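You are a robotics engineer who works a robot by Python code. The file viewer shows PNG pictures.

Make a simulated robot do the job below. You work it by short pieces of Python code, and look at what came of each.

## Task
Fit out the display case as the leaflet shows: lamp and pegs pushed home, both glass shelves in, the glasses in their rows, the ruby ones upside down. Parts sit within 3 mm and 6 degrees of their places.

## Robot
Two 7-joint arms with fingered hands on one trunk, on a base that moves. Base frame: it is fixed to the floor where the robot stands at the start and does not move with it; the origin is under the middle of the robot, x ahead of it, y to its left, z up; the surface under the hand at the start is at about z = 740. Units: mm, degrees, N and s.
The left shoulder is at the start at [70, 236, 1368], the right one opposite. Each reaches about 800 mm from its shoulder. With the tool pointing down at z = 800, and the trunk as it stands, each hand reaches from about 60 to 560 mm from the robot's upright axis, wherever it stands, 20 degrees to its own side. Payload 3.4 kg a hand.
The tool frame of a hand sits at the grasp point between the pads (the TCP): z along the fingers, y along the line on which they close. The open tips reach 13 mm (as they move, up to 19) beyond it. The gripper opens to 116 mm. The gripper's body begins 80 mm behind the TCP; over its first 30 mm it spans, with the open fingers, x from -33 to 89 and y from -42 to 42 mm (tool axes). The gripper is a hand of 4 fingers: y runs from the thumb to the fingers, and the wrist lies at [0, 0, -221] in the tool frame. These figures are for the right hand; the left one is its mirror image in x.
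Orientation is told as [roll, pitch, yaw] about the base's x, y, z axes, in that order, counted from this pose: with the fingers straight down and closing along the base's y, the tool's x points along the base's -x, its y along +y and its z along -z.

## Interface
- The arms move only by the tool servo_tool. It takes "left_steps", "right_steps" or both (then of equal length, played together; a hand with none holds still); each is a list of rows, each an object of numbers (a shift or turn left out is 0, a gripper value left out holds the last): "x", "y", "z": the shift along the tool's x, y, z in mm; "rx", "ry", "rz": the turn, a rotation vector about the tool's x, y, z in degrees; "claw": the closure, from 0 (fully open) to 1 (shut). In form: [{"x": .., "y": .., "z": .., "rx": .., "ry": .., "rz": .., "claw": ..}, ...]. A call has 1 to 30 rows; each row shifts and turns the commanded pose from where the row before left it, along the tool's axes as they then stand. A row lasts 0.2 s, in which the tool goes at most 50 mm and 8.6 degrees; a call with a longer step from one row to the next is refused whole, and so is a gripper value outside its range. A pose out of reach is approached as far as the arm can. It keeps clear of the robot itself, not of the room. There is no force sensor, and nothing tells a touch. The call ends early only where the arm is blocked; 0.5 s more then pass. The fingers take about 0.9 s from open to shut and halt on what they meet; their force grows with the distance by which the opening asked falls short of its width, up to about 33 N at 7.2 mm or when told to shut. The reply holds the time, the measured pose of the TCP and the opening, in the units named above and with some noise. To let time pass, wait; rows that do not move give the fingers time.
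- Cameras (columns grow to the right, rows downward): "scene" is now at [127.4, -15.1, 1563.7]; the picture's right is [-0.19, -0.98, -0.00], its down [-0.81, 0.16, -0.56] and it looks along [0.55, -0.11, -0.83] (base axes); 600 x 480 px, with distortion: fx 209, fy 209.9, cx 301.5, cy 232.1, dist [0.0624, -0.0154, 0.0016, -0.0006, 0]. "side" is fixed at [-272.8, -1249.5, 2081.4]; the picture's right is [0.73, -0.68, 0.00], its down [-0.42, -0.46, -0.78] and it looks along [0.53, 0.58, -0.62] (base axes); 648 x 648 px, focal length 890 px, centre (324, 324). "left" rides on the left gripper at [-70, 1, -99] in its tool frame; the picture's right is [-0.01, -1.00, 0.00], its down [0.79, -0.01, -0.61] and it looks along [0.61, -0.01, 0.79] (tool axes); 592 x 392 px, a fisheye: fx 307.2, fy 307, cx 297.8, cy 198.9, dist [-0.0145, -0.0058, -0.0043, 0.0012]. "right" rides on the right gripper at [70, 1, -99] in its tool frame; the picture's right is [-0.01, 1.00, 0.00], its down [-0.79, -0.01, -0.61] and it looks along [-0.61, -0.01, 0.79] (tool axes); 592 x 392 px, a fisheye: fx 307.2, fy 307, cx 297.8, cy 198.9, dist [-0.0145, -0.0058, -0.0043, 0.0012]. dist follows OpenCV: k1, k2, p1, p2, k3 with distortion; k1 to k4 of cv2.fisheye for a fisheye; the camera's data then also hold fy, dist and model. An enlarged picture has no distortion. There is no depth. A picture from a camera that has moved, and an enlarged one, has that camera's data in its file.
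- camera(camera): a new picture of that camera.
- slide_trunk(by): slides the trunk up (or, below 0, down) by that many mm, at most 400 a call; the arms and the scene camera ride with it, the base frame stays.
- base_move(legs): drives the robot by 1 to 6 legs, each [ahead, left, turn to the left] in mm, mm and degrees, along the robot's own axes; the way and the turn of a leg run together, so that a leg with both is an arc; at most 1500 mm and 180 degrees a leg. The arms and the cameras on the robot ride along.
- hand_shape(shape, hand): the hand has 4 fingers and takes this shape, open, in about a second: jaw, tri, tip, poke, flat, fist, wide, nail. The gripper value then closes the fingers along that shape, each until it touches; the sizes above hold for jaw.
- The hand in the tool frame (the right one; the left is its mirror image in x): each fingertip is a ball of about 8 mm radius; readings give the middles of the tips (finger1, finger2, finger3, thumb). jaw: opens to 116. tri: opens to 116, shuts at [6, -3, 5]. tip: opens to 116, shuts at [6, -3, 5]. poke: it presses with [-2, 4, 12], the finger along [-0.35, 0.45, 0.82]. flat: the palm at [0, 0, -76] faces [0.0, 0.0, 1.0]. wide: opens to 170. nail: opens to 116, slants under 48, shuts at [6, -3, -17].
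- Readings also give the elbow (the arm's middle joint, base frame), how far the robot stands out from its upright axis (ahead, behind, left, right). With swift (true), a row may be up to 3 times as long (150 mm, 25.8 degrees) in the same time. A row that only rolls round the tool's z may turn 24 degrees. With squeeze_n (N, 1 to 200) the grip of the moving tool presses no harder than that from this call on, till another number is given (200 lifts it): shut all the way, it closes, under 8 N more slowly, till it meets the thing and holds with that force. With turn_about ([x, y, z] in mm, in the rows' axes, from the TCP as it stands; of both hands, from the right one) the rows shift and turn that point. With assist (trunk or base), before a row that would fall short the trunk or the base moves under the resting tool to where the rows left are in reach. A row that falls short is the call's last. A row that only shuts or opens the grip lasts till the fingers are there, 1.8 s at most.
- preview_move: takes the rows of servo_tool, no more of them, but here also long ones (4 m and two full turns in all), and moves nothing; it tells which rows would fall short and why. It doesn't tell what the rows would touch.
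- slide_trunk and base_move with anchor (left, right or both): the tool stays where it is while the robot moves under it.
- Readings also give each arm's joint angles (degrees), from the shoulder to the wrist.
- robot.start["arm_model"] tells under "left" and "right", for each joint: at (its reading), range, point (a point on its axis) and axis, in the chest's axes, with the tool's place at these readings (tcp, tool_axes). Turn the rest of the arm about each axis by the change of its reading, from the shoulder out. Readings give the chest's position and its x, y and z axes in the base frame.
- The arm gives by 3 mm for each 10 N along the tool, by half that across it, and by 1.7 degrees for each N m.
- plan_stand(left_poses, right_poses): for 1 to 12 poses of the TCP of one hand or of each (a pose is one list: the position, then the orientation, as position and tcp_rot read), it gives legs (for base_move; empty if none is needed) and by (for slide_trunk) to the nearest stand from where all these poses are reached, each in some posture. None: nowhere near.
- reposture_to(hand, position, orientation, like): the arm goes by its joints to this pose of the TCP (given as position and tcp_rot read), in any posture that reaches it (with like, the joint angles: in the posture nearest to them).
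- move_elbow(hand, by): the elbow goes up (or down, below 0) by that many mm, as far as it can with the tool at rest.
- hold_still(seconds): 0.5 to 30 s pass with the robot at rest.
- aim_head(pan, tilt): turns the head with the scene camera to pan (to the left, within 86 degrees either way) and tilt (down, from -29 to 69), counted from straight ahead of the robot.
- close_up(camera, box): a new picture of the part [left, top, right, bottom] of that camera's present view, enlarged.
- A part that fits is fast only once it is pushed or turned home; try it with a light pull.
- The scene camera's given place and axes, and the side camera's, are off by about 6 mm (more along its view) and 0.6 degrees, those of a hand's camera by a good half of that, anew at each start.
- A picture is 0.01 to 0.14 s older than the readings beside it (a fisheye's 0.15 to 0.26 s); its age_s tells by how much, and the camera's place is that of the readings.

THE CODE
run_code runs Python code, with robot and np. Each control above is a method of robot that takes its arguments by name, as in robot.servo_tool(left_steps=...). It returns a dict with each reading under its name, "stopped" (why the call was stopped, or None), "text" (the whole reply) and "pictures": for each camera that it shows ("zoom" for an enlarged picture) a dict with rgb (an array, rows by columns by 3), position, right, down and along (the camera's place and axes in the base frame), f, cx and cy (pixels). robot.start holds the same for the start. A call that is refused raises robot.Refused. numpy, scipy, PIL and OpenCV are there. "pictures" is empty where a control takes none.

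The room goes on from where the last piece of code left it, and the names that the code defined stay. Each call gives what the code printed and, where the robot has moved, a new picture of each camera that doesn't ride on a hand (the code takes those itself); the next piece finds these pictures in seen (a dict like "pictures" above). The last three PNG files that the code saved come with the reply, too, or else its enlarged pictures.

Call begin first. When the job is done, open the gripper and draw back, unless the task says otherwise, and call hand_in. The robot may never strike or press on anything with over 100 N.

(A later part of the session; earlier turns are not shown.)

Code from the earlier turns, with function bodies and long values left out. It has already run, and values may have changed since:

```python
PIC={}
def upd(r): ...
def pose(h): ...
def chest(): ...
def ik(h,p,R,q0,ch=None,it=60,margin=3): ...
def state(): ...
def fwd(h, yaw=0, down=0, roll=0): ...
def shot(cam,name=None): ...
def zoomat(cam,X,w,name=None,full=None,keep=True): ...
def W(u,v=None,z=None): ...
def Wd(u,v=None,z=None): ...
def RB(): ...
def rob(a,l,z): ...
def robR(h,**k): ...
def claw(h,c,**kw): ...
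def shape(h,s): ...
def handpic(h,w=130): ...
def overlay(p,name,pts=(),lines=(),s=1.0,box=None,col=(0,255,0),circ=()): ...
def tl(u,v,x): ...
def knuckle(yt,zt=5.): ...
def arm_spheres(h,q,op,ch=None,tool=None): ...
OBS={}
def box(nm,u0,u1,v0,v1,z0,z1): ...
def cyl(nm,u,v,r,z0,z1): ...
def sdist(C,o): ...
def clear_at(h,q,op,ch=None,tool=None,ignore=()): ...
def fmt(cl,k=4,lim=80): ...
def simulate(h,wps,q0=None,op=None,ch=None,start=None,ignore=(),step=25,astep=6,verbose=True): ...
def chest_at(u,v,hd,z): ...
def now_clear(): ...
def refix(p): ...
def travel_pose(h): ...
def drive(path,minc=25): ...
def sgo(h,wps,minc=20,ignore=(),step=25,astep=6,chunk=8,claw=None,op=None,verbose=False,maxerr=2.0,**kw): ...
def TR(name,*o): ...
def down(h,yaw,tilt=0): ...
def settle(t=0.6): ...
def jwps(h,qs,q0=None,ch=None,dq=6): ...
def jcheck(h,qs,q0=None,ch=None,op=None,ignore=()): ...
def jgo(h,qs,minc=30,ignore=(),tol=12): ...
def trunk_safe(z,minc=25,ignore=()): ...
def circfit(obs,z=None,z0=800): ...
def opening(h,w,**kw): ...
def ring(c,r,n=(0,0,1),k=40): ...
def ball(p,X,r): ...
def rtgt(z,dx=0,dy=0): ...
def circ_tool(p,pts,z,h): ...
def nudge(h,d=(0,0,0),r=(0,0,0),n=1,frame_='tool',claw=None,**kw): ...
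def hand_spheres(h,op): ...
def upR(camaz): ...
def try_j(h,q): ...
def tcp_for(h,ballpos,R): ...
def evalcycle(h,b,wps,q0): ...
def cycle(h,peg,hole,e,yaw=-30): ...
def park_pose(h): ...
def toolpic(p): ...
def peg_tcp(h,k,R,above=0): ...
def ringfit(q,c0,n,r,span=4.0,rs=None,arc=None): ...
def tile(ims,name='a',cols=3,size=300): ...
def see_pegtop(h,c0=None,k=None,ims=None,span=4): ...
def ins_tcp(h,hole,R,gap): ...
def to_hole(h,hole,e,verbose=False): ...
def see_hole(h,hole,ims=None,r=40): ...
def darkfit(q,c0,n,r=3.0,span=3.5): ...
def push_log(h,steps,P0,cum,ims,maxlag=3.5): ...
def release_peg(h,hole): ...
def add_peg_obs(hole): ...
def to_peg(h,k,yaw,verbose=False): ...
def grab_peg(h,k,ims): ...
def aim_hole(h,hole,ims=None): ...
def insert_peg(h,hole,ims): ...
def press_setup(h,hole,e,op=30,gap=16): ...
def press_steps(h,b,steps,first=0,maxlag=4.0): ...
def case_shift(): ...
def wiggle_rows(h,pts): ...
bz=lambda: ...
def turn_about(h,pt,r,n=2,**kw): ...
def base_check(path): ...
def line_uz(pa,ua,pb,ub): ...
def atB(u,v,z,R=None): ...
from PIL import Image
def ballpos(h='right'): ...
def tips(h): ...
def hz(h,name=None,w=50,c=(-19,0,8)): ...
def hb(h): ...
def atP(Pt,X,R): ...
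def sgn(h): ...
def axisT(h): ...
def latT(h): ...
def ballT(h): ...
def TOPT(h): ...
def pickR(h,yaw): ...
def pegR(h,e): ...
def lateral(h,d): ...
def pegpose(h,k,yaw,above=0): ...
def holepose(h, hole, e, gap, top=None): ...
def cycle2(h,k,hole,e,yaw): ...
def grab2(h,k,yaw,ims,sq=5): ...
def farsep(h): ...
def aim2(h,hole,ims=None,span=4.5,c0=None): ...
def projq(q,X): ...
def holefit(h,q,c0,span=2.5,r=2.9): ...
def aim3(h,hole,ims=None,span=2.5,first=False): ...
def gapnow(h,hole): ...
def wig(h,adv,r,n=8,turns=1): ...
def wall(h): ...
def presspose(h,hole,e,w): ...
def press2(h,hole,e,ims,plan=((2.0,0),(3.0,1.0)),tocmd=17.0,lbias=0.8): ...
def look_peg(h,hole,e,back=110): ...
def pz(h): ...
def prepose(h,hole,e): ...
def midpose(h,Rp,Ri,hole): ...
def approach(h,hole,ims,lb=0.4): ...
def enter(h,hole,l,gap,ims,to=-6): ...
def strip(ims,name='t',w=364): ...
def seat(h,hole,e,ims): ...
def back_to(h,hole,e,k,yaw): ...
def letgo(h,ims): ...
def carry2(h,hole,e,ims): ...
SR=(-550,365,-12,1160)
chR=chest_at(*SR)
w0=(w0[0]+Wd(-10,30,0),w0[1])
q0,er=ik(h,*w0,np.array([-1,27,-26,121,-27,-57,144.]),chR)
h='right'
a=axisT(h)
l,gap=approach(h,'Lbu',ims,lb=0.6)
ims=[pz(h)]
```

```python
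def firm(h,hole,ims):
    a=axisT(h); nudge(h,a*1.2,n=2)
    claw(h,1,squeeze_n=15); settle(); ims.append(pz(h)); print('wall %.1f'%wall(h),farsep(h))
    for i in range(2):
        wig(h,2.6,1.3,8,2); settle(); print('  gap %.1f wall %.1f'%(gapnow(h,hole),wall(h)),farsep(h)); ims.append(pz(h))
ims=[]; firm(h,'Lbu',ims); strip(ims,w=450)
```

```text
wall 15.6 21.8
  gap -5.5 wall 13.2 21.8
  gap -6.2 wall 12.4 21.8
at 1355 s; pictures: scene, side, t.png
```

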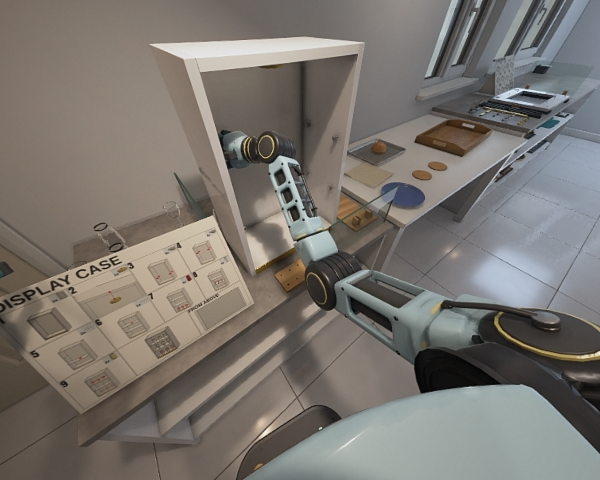

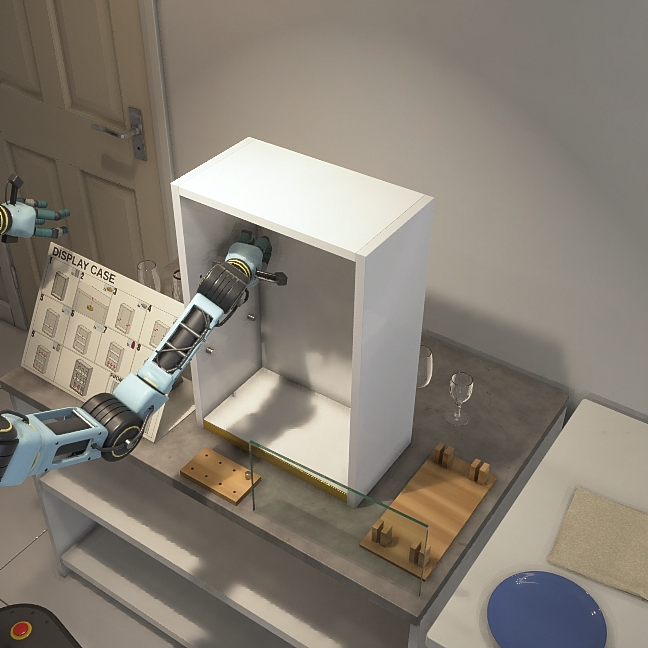

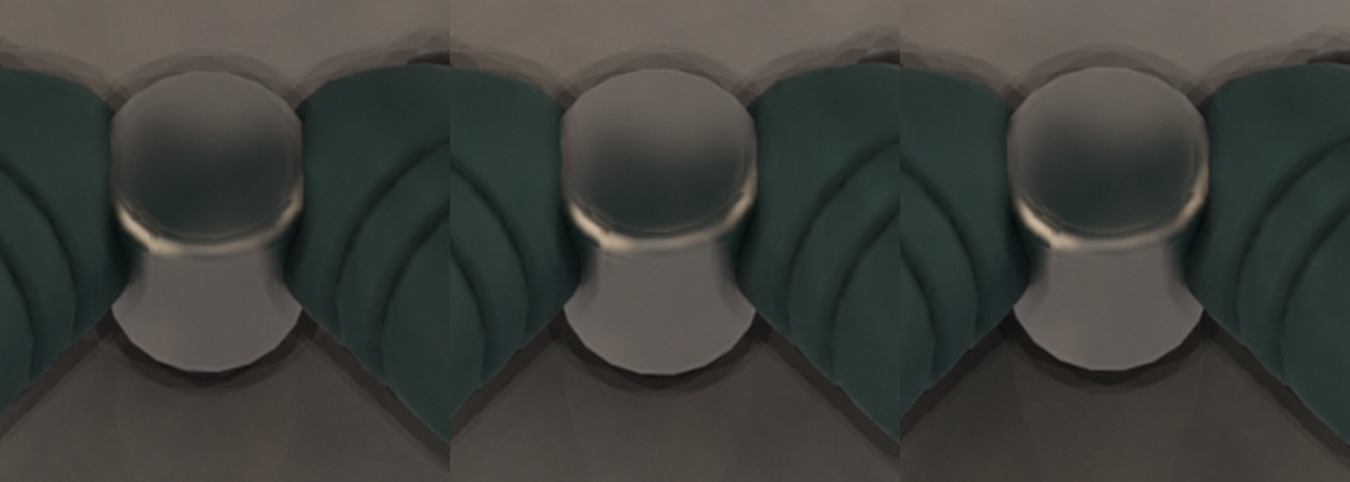

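```python
ims=[]
wig(h,0.8,2.0,8,2); settle(); print('  gap %.1f wall %.1f'%(gapnow(h,'Lbu'),wall(h)),farsep(h))
nudge(h,-a*1.0,n=1)
letgo(h,ims)
press2(h,'Lbu',15,ims,plan=((2.0,0.7),(3.0,0.8)),tocmd=16.5,lbias=0.3)
z1=look_peg(h,'Lbu',15)
strip(ims); Image.fromarray(z1['rgb']).save('z1.png'); print(case_shift())
```

```text
gap -8.7 wall 10.0 21.8
right at [ 170.5  131.  1116.3] err [ 0.6  1.9 -0.4] [-0.   0.1 -0.1] op 20.3 elb [-290.  114. 1017.] q [ 52.  -9.   4.  74.  29. -59. 153.] | caseB/tip 11, caseL/tip 22
  cmd 16.5 wall 22.8
  cmd 15.8 wall 19.6 9.4
  cmd 15.0 wall 19.7 9.4
right at [  63.8  137.  1145.2] err [ 0.2 -0.1  0. ] [ 0.3 -0.2  0.1] op 49.3 elb [-327.  127.  967.] q [ 39. -10.   3. 106.  26. -77. 161.] | caseL/tip 15
[(0, 0, 1.0), (0, 0, 1.0), (0, 0, 1.0), (0, 0, 1.0)]
at 1383 s; pictures: scene, side, t.png, z1.png
```

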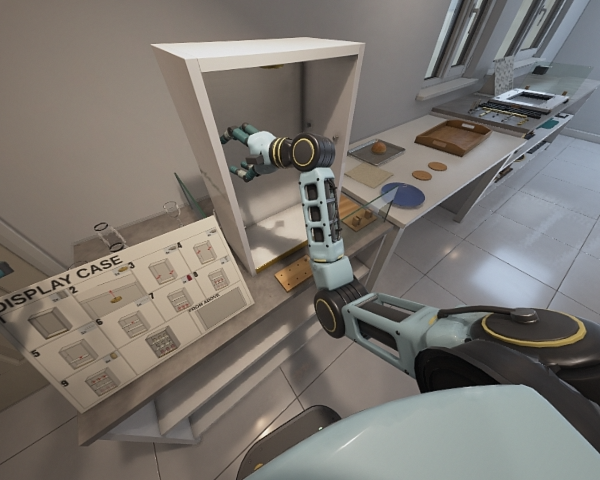

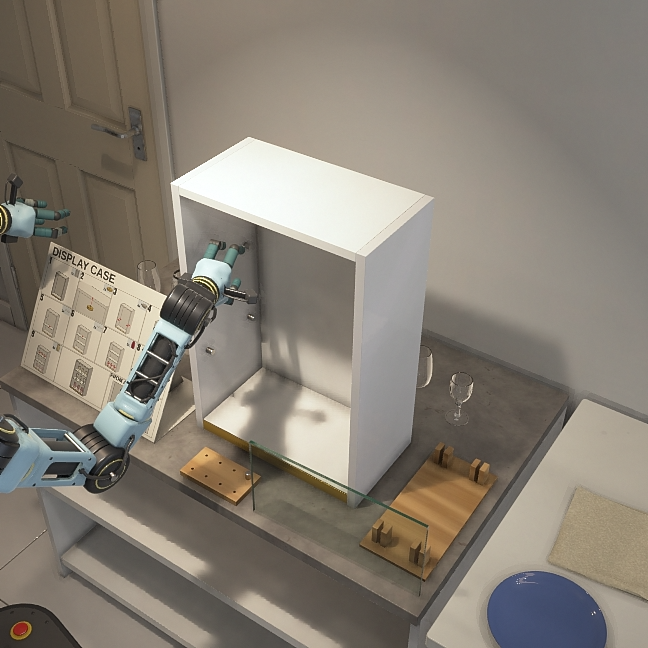

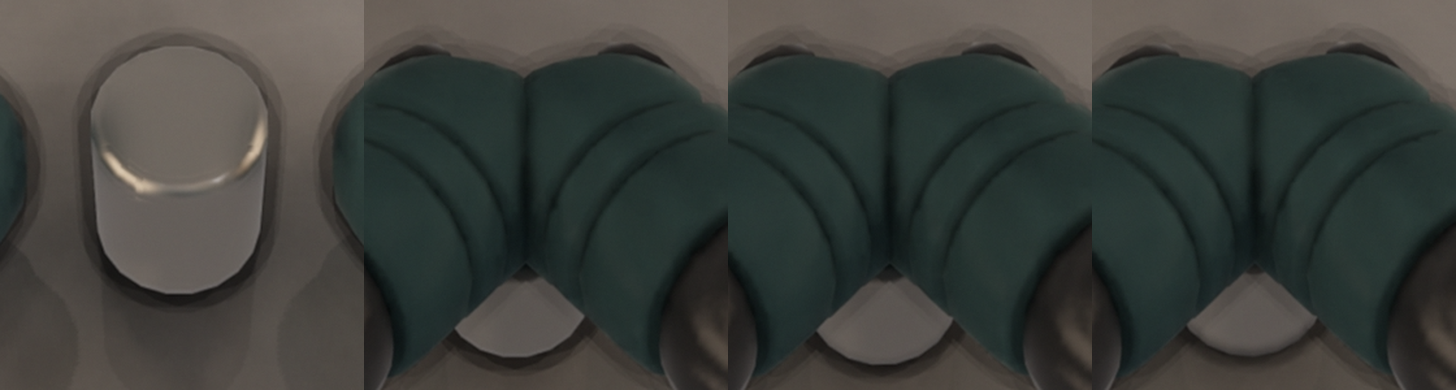

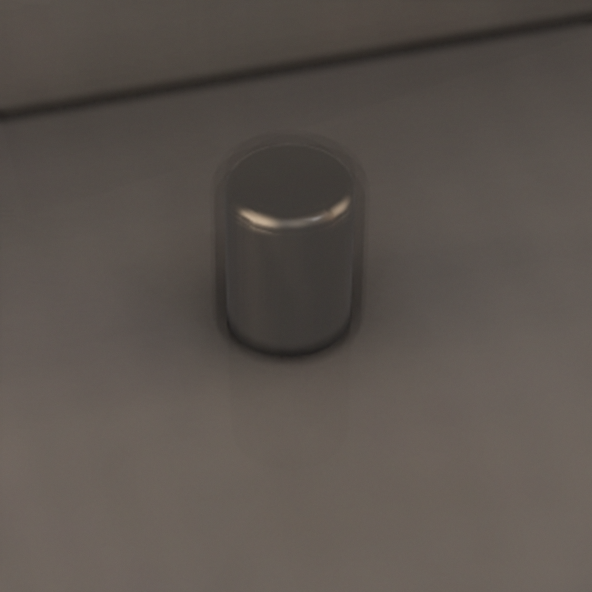

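```python
add_peg_obs('Lbu')
opening(h,20,squeeze_n=8)
for yaw in (-30,-36,-42):
    P,Rr=pegpose(h,'B4',yaw,0); q,e=ik(h,P,Rr,np.array([-3,20,-26,100,-49,-48,164.]),chest()); print(yaw,np.round(q),round(e,1),fmt(clear_at(h,q,20,chest(),(P,Rr),('table','pegboard'))))
yaw=-36
P,Rn=pose(h); Rp=pickR(h,yaw)
w1=pegpose(h,'B4',yaw,110); w1=(w1[0]+Wd(0,30,0),w1[1])
sgo(h,[(P+Wd(0,-40,0),Rn),midpose(h,Rp,pegR(h,15),'Lbu'),w1],minc=10,step=20,astep=5,chunk=30); settle()
p=shot(h,'r0')
ob=OBS['shelfA']; print(ob)
zs=zoomat('side',W(-100,-20,900),260)
edge=[W(-112,-41,741),W(-112,-41,930)]
overlay(zs,'z1',lines=[np.array(edge)])
overlay(p,'r0',lines=[np.array([W(-112,-41,z) for z in np.linspace(741,930,12)])],s=1.6)
```

```text
-30 [ -4.  20. -26. 100. -49. -48. 164.] 0.0 shelfA/knuckle 13, caseF/tip 43
-36 [ -3.  15. -26.  98. -53. -53. 166.] 0.0 shelfA/knuckle 18, caseF/tip 42
-42 [ -1.  11. -26.  95. -57. -58. 168.] 0.0 shelfA/dist 22, caseF/tip 41
right at [-59.5  40.5 893.2] err [ 2.7 -0.   0.1] [-0.  -0.1  0. ] op 20.2 elb [-496.   29.  904.] q [  5.  21. -33. 117. -41. -74. 154.] | shelfA/knuckle 48
(array([-106.5, -219.5,  836.5]), array([  8.5, 180.5,  94.5]), array([[1., 0., 0.],
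       [0., 1., 0.],
       [0., 0., 1.]]))
at 1391 s; pictures: scene, side, z1.png, r0.png
```

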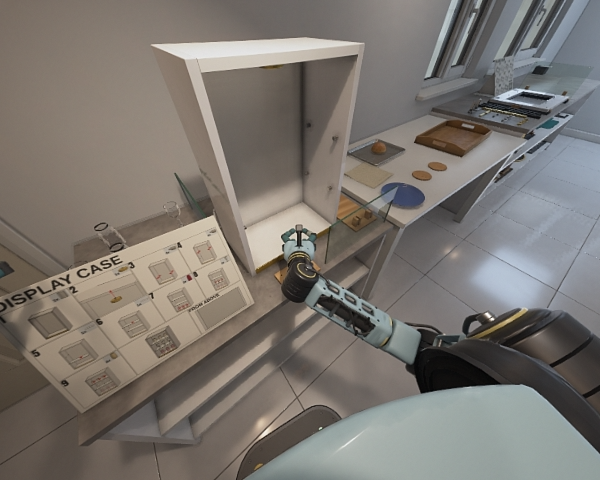

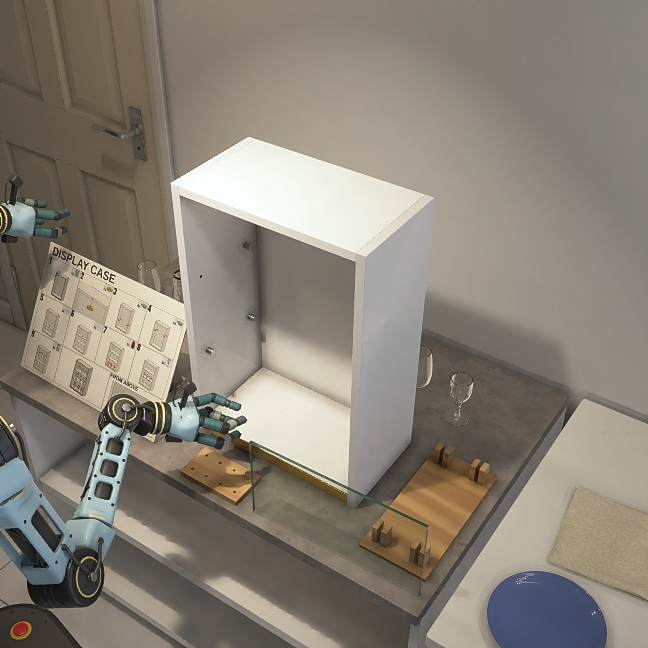

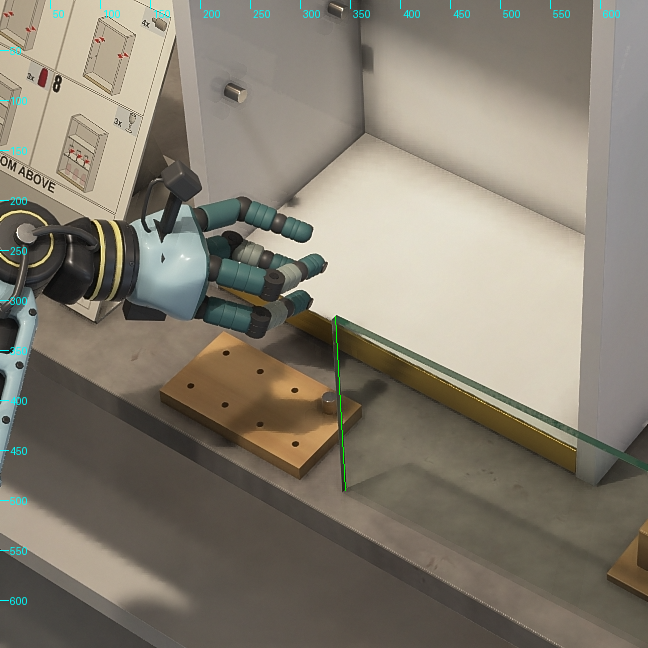

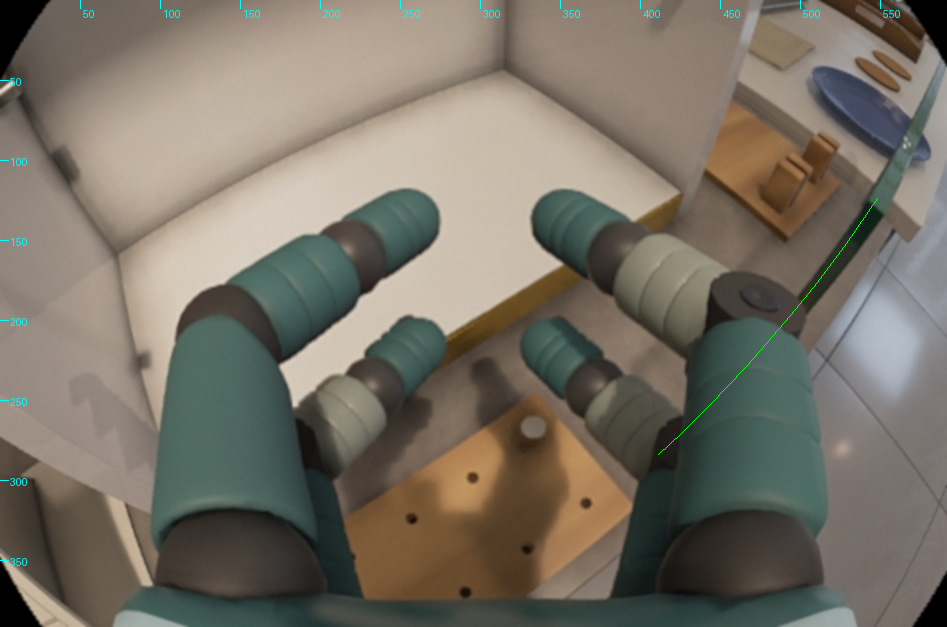

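```python
ims=[]
w1=pegpose(h,'B4',yaw,45); w1=(w1[0]+Wd(0,15,0),w1[1])
sgo(h,[w1],minc=10,step=15)
grab2(h,'B4',yaw,ims)
P,Rn=pose(h); sgo(h,[(P+Wd(0,40,25),Rn)],minc=8,step=6,op=10)
carry2(h,'Lfu',15,ims)
l,gap=approach(h,'Lfu',ims,lb=0.5)
tile(ims,'t',5,380)
```

```text
right at [-65.3  23.7 828.2] err [-3.  -1.8  0.1] [-0.  -0.1  0. ] op 20.2 elb [-522.   47.  894.] q [ -2.  18. -29. 107. -48. -61. 160.] | shelfA/knuckle 31, pegboard/tip 47, table/tip 58
right at [-62.   10.8 798.6] err [ 0.2  0.3 -0.5] [-0.  -0.1 -0.1] op 20.2 elb [-526.   63.  891.] q [ -4.  14. -24. 102. -52. -54. 162.] | pegboard/tip 18, shelfA/knuckle 18, table/tip 29
  above: s 3.5 [-0.1  1.3 -0.3] ax 15.4
  at: s 3.5 [-0.1 -0.  -0.3] ax 0.6
  shut: s 3.8 [-0.3  0.8 -0.9] ax 0.6
  held: s 4.0 [-0.3  0.8 -0.9] 23.8
right at [-62.2  49.1 823.4] err [-0.   0.1  0.5] [-0.  0.  0.] op 0.0 elb [-530.  104.  884.] q [ -5.   6. -24. 106. -56. -56. 154.] | pegboard/tip 42, table/tip 53, caseF/tip 58
right at [ -32.9   81.2 1134.9] err [-0.5 -1.3 -0.1] [0.3 0.1 0.2] op 0.0 elb [-354.  142.  943.] q [ 31. -13.  17. 126.  31. -94. 154.] | 
right at [  37.4  128.6 1118.1] err [0.6 0.1 0.9] [ 0.  -0.  -0.3] op 0.0 elb [-354.  148.  950.] q [ 32. -14.   7. 113.  25. -79. 156.] | caseL/tip 24
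  carried: s 2.8 moved [-0.1  0.  -0.3] 23.8
  hole s 0.44 n 48 l -1.35 y 0.22 gap 14.0
  hole s 0.44 n 48 l -0.23 y 0.54 gap 15.1
  hole s 0.44 n 41 l -1.90 y -0.10 gap 5.7
  hole s 0.41 n 28 l -0.50 y -0.20 gap 4.5
  hole s 0.38 n 19 l -0.00 y 0.10 gap 2.8
at 1422 s; pictures: scene, side, t.png
```

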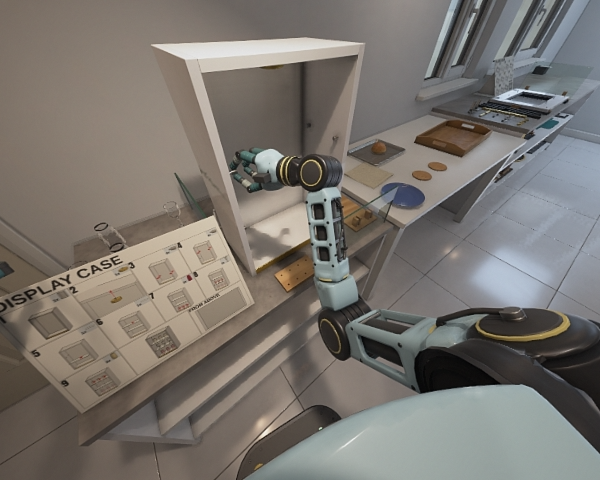

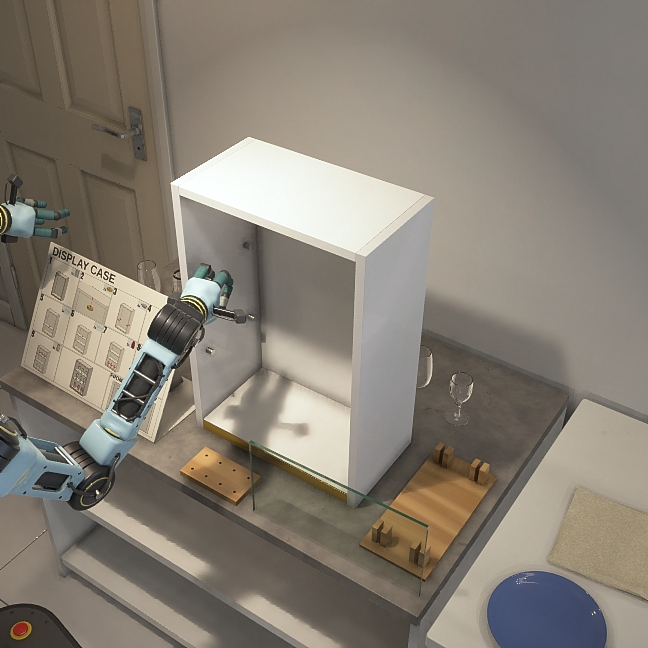

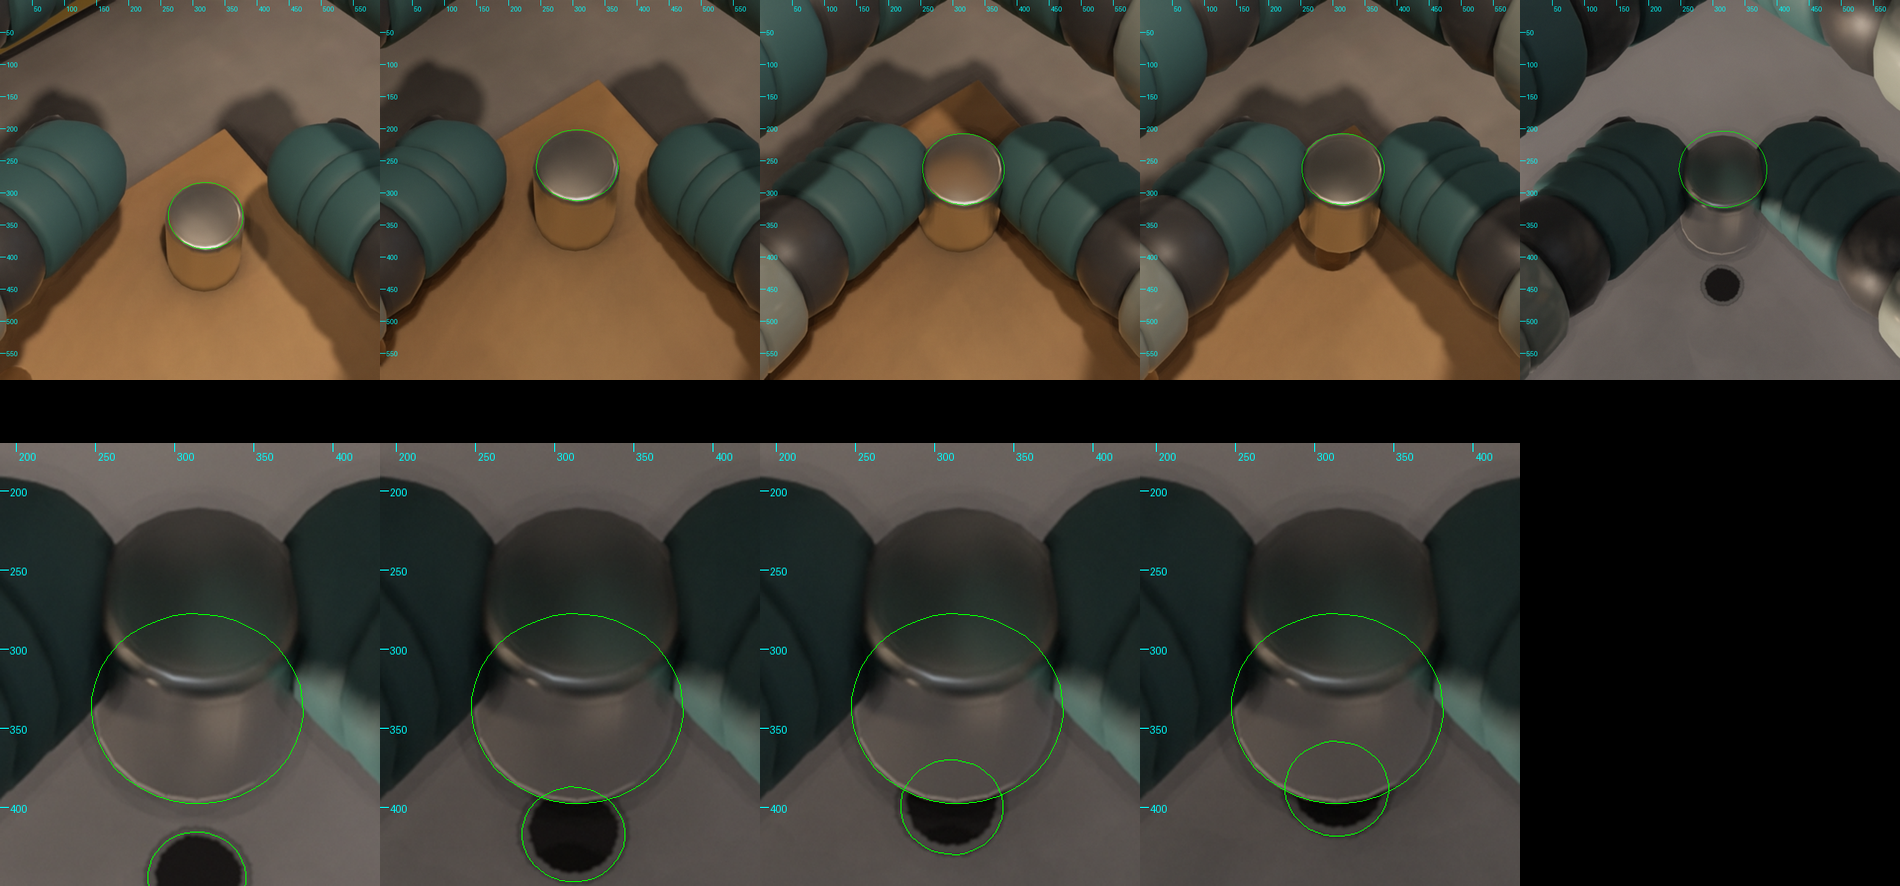

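```python
ims=[pz(h)]
enter(h,'Lfu',l*0.6+np.array([0,0.2,0]),gap,ims,to=-3.8)
strip(ims)
```

```text
cmd 0.6 gap 1.1 23.8
  cmd -1.6 gap -0.8 23.8
  cmd -3.8 gap -2.6 23.8
at 1427 s; pictures: scene, side, t.png
```

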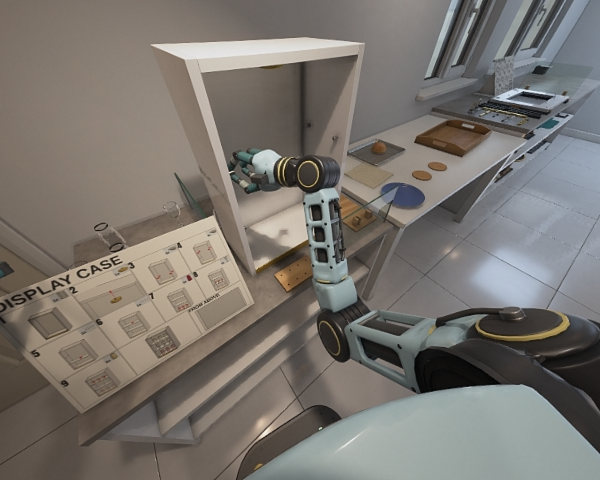

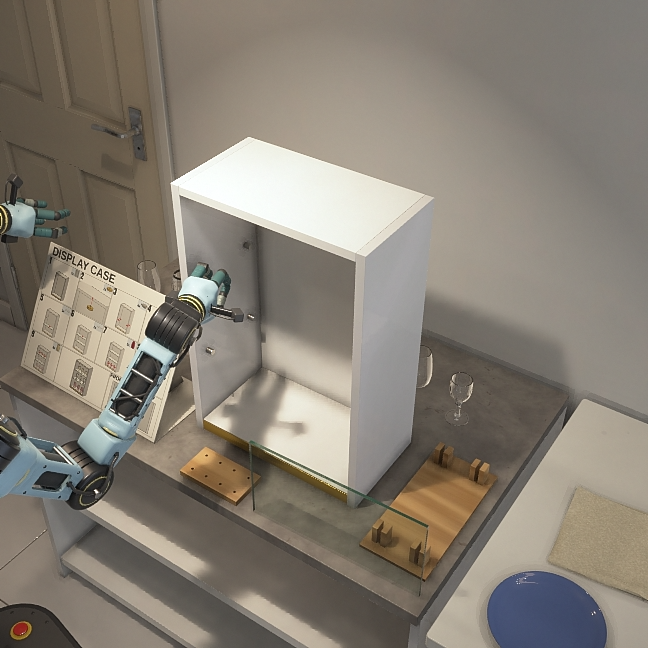

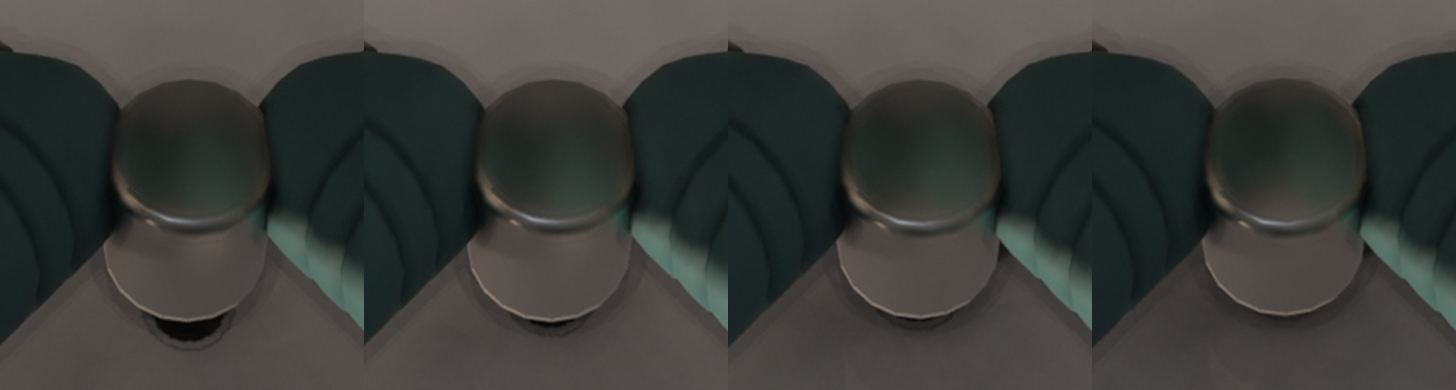

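```python
ims=[]; nudge(h,latT(h)*0.5+np.array([0,0.4,0]),n=1); firm(h,'Lfu',ims); strip(ims,w=450)
```

```text
wall 16.2 21.3
  gap -5.4 wall 13.2 21.3
  gap -5.6 wall 13.0 21.3
at 1437 s; pictures: scene, side, t.png
```

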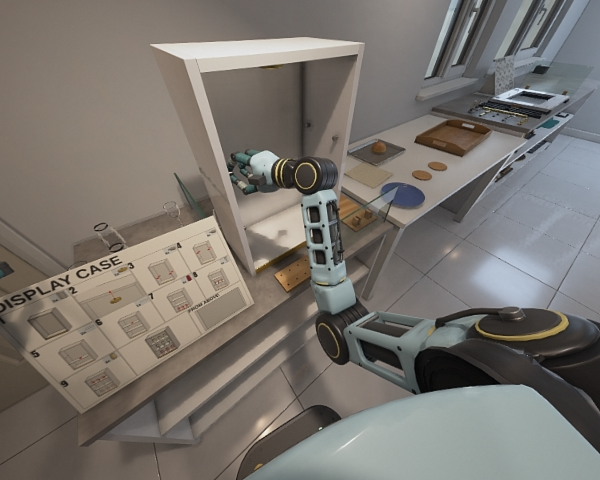

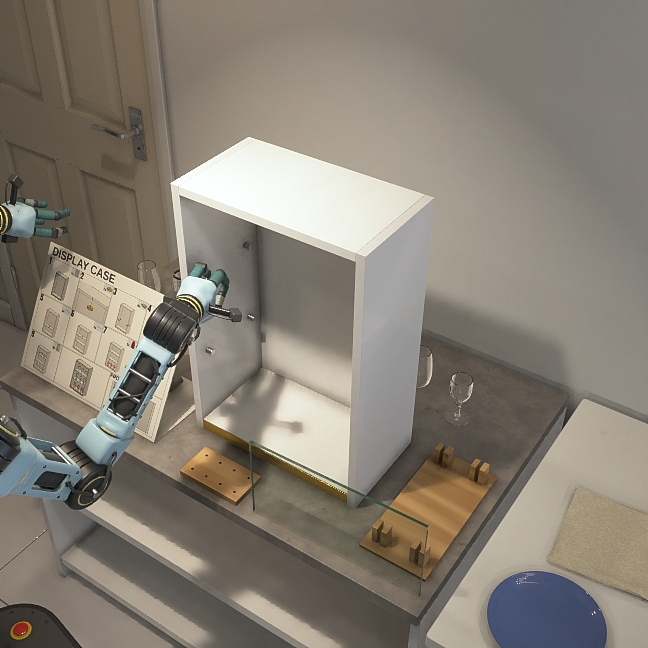

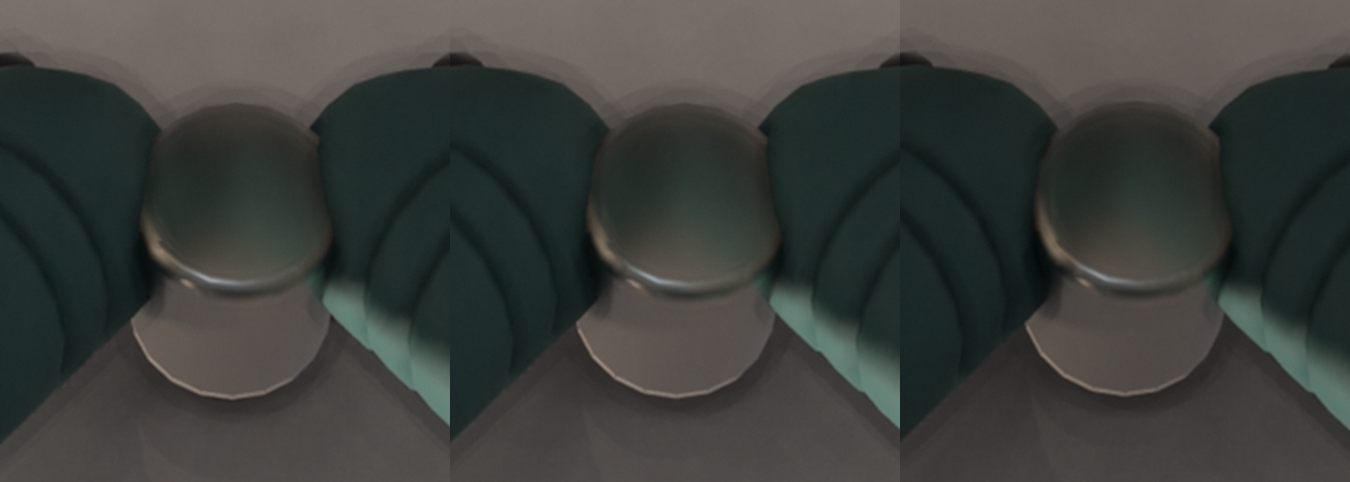

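```python
ims=[]
nudge(h,latT(h)*0.8,n=1)
wig(h,0.3,2.2,8,2); settle(); g=gapnow(h,'Lfu'); print('  gap %.1f wall %.1f'%(g,wall(h)),farsep(h)); ims.append(pz(h))
if g<-6:
    nudge(h,-a*1.0,n=1)
    letgo(h,ims)
    press2(h,'Lfu',15,ims,plan=((2.0,0.7),(3.0,0.8)),tocmd=16.5,lbias=0.3)
    z1=look_peg(h,'Lfu',15)
    Image.fromarray(z1['rgb']).save('z1.png'); print(case_shift())
strip(ims)
```

```text
gap -8.5 wall 10.2 22.4
right at [  35.8  127.7 1117.4] err [ 0.  -1.4  0.7] [-0.1 -0.1 -0.2] op 20.5 elb [-354.  133.  945.] q [ 31. -10.   4. 114.  27. -78. 159.] | caseL/tip 25
  cmd 16.5 wall 19.8
  cmd 15.8 wall 19.0 8.3
  cmd 15.0 wall 19.1 9.2
right at [ -70.4  137.6 1143.9] err [ 0.1  0.5 -1.3] [-0.  -0.2  0.2] op 49.3 elb [-380.  140.  928.] q [ 24. -11.   5. 138.  28. -94. 166.] | caseL/tip 60
[(0, 0, 1.0), (0, 0, 1.0), (0, 0, 0.99), (0, 0, 1.0)]
at 1465 s; pictures: scene, side, z1.png, t.png
```

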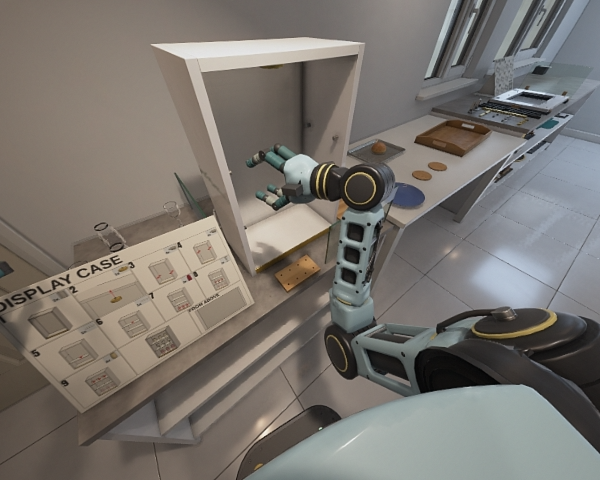

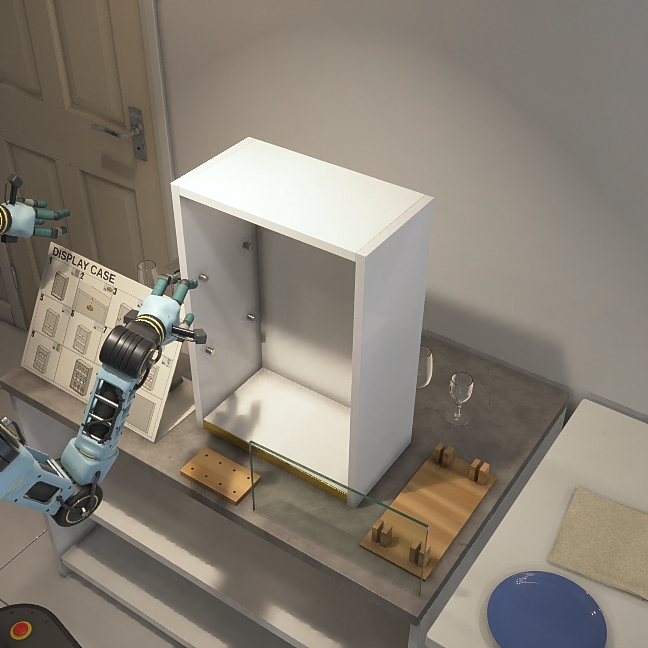

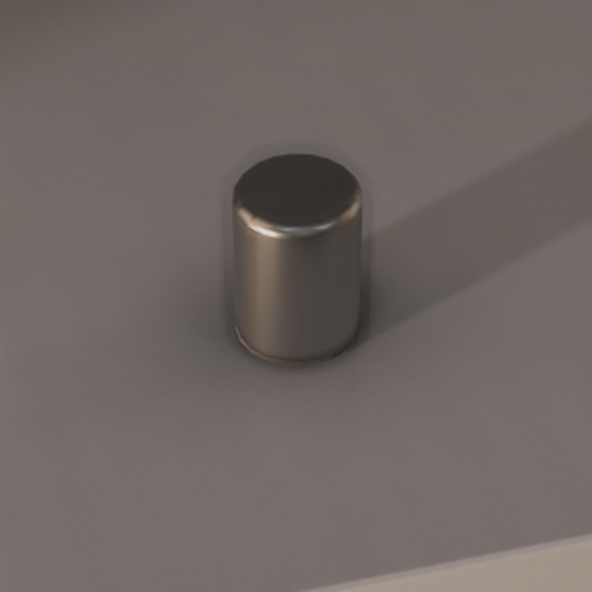

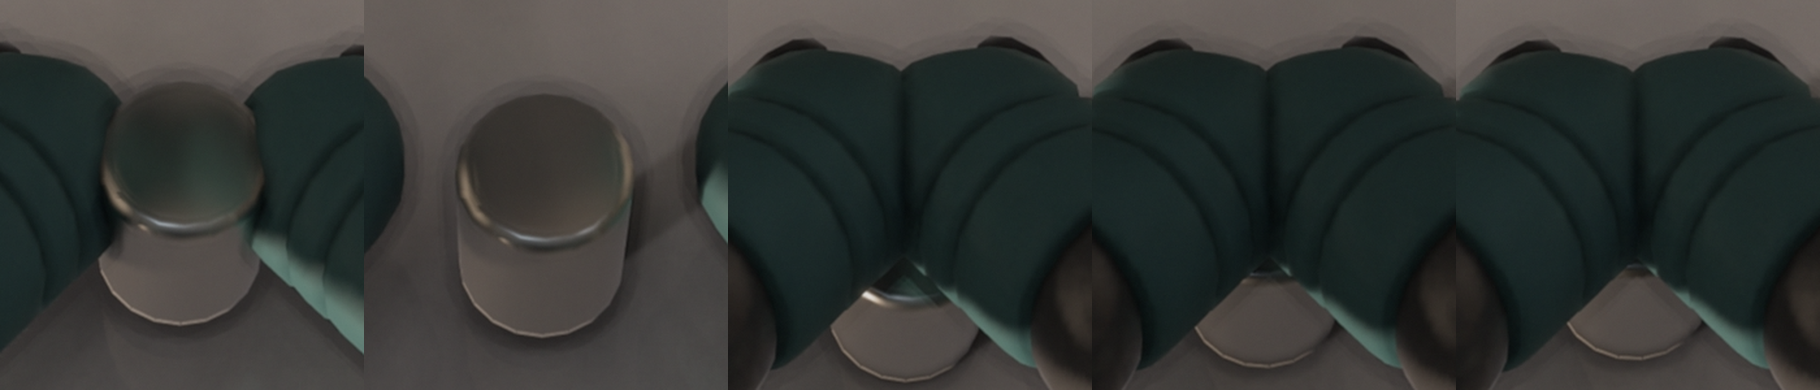

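```python
add_peg_obs('Lfu')
P,Rn=pose(h)
sgo(h,[(W(-60,30,1100),fwd(h,-5,20,roll=45))],minc=20,verbose=True) if False else None
upd(robot.aim_head(pan=5,tilt=45)); settle()
p=shot('scene','s0')
z=zoomat('scene',W(-20,448,870),480,'z1')
print([k for k in PIC])
```

```text
['a', 'b', 'c', 'leaf0', 'fin', 'st2', 'st7', 'st3', 'st6', 'leaf1', 'st48', 'leaf2', 'fin2', 'st5', 's1', 'l1', 'r1', 'cl1', 'cr1', 'cs1', 'cr2', 'cl2', 'cl3', 'cr3', 'sd1', 'sd2', 's2', 'h1', 's3', 's4', 'b1', 'b2', 'b3', 'b4', 'b5', 'b6', 'b7', 'lp1', 'hs1', 'gl1', 'lp2', 'lp3', 'ho1', 'hs2', 'ho2', 'hs3', 'hs4', 'hl1', 'lr1', 'lr2', 'll1', 'pg0', 'pg1', 'pg2', 'pg3', 'pk1', 'pk3', 'fl1', 'g1', 'g2', 'fp1', 'fp2', 'fp3', 'fh', 'fl2', 'fp0', 'fp4', 'r0', 'z0', 'z1', 's0']
at 1467 s; pictures: scene, side, s0.png, z1.png
```

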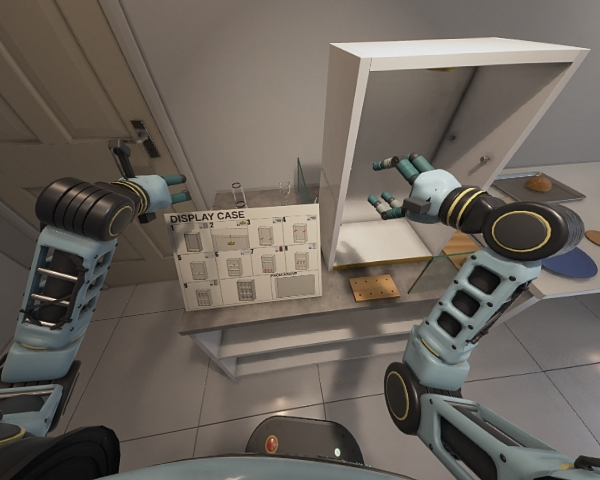

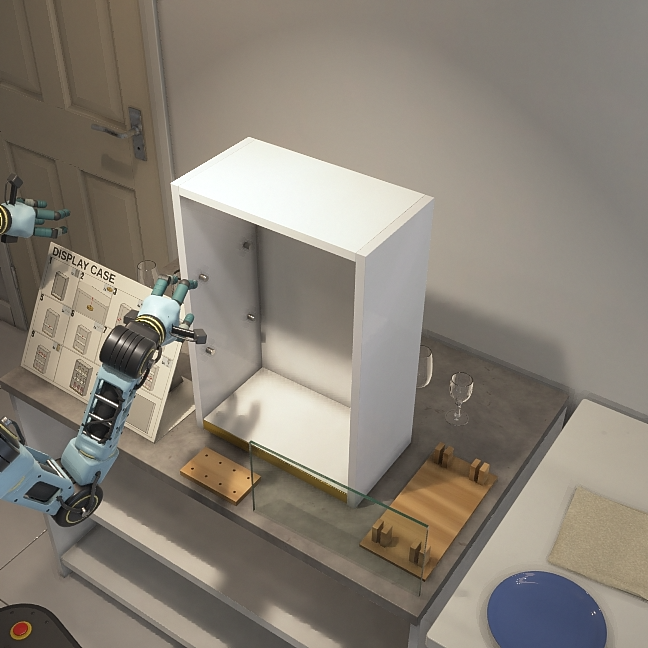

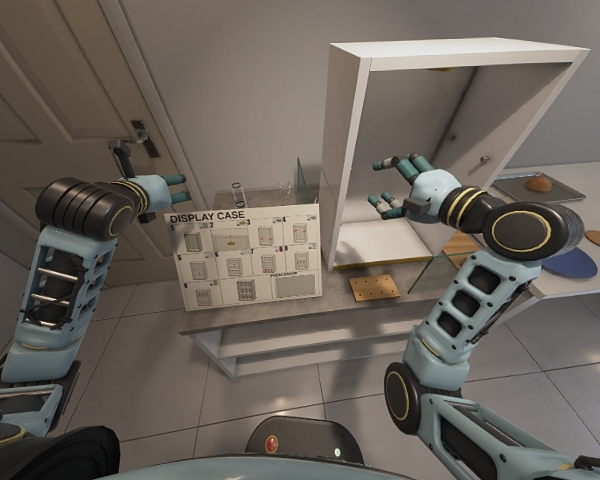

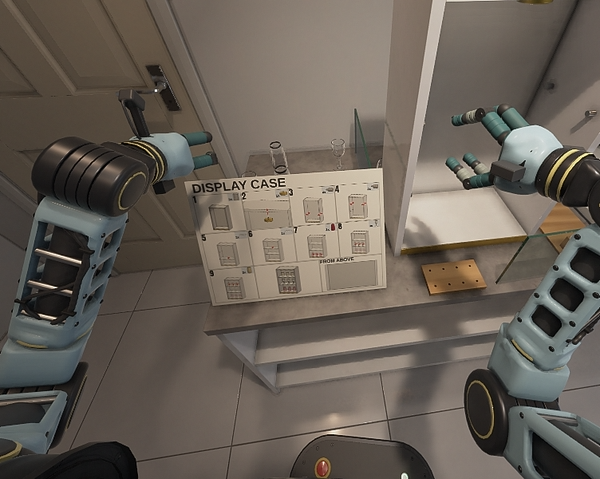

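```python
for k in ('leaf2','fin2','st5','st6','st7','st48'): print(k,PIC[k]['rgb'].shape)
tile([Image.fromarray(PIC[k]['rgb']) for k in ('st5','st6','fin2','st7','st48','leaf2')],'t',3,620)
```

```text
leaf2 (392, 592, 3)
fin2 (592, 592, 3)
st5 (592, 592, 3)
st6 (592, 592, 3)
st7 (592, 592, 3)
st48 (592, 592, 3)
at 1467 s; pictures: t.png
```

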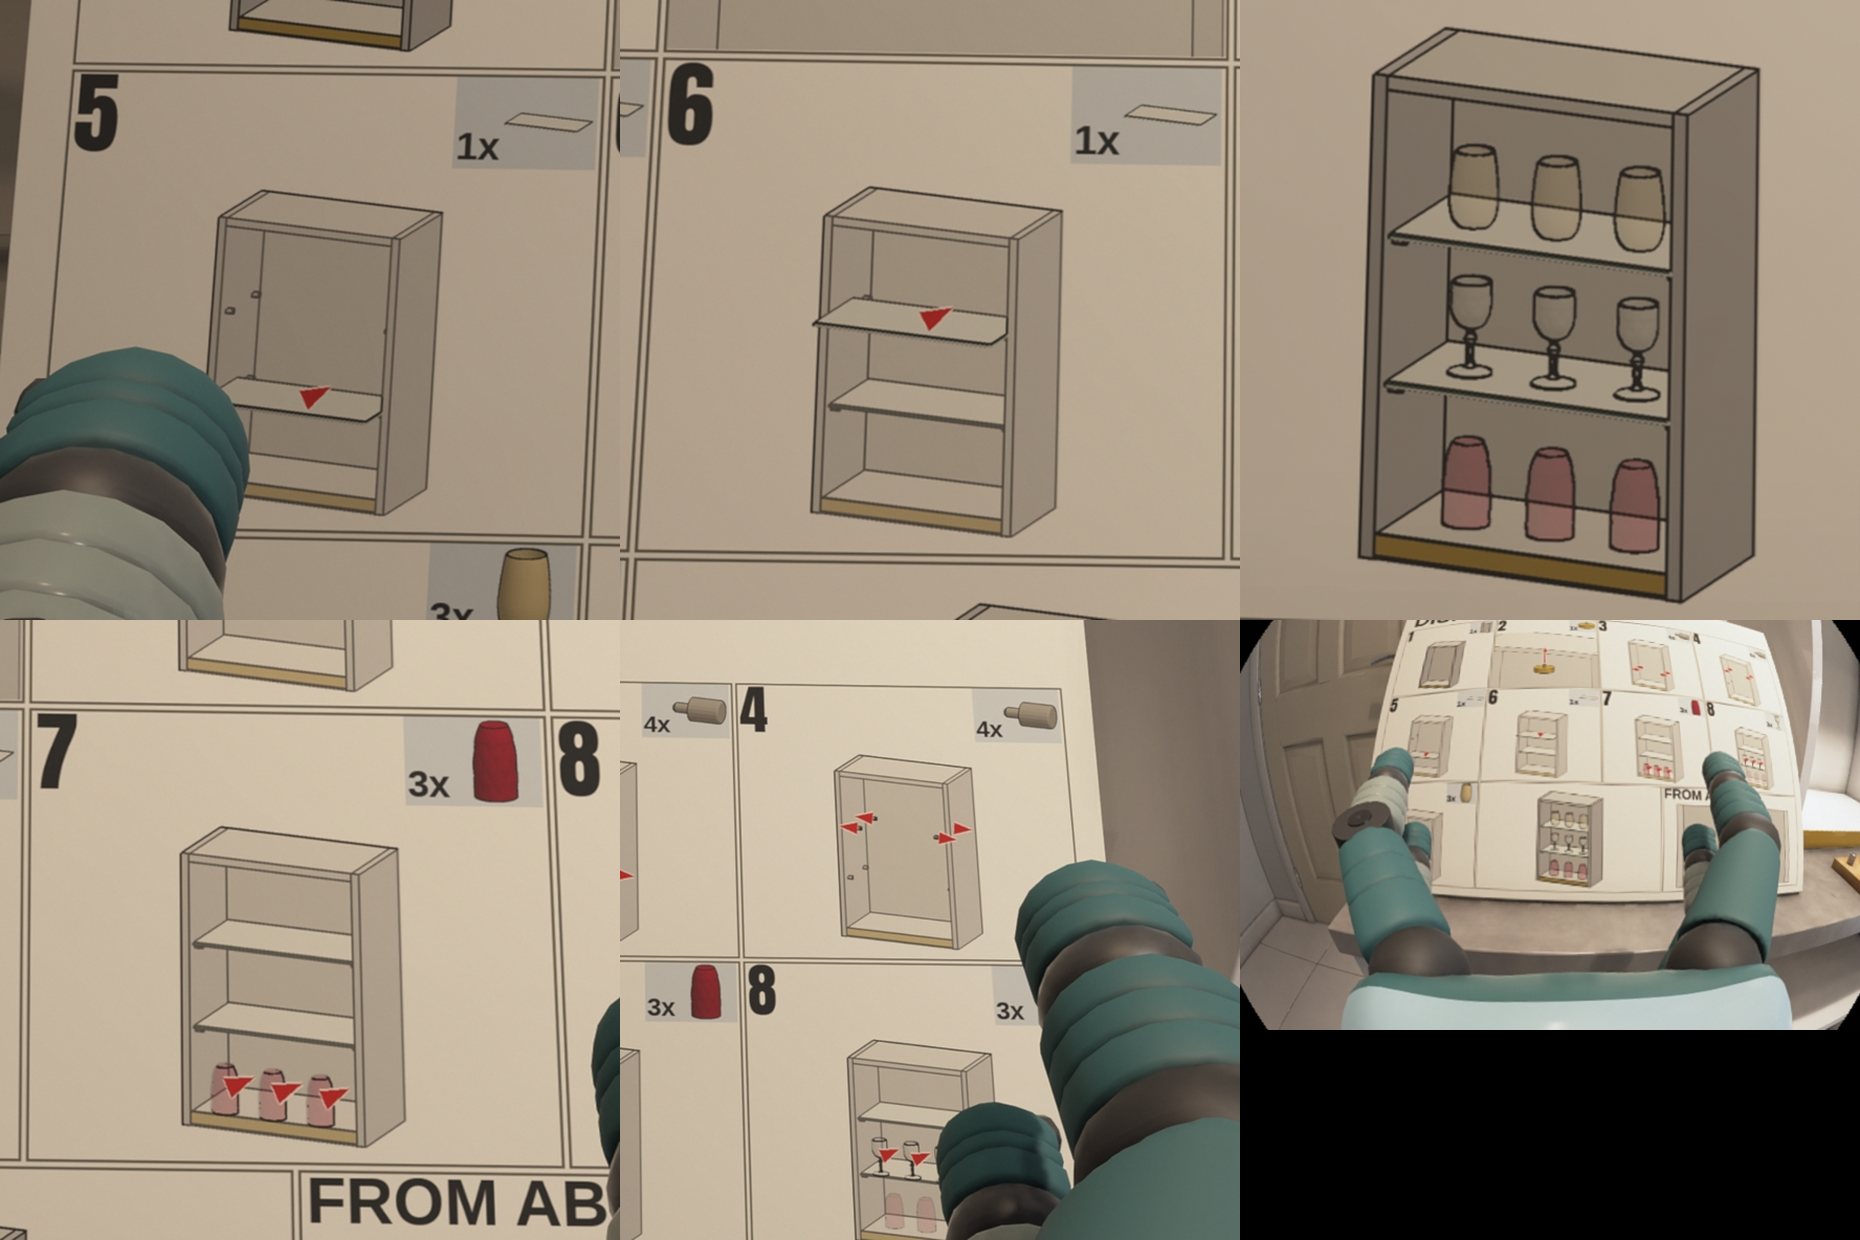

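```python
im=PIC['fin2']['rgb']
overlay(PIC['fin2'],'t',box=(95,10,515,590),s=3.0)
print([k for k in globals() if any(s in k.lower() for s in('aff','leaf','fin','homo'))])
```

```text
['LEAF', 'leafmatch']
at 1467 s; pictures: t.png
```

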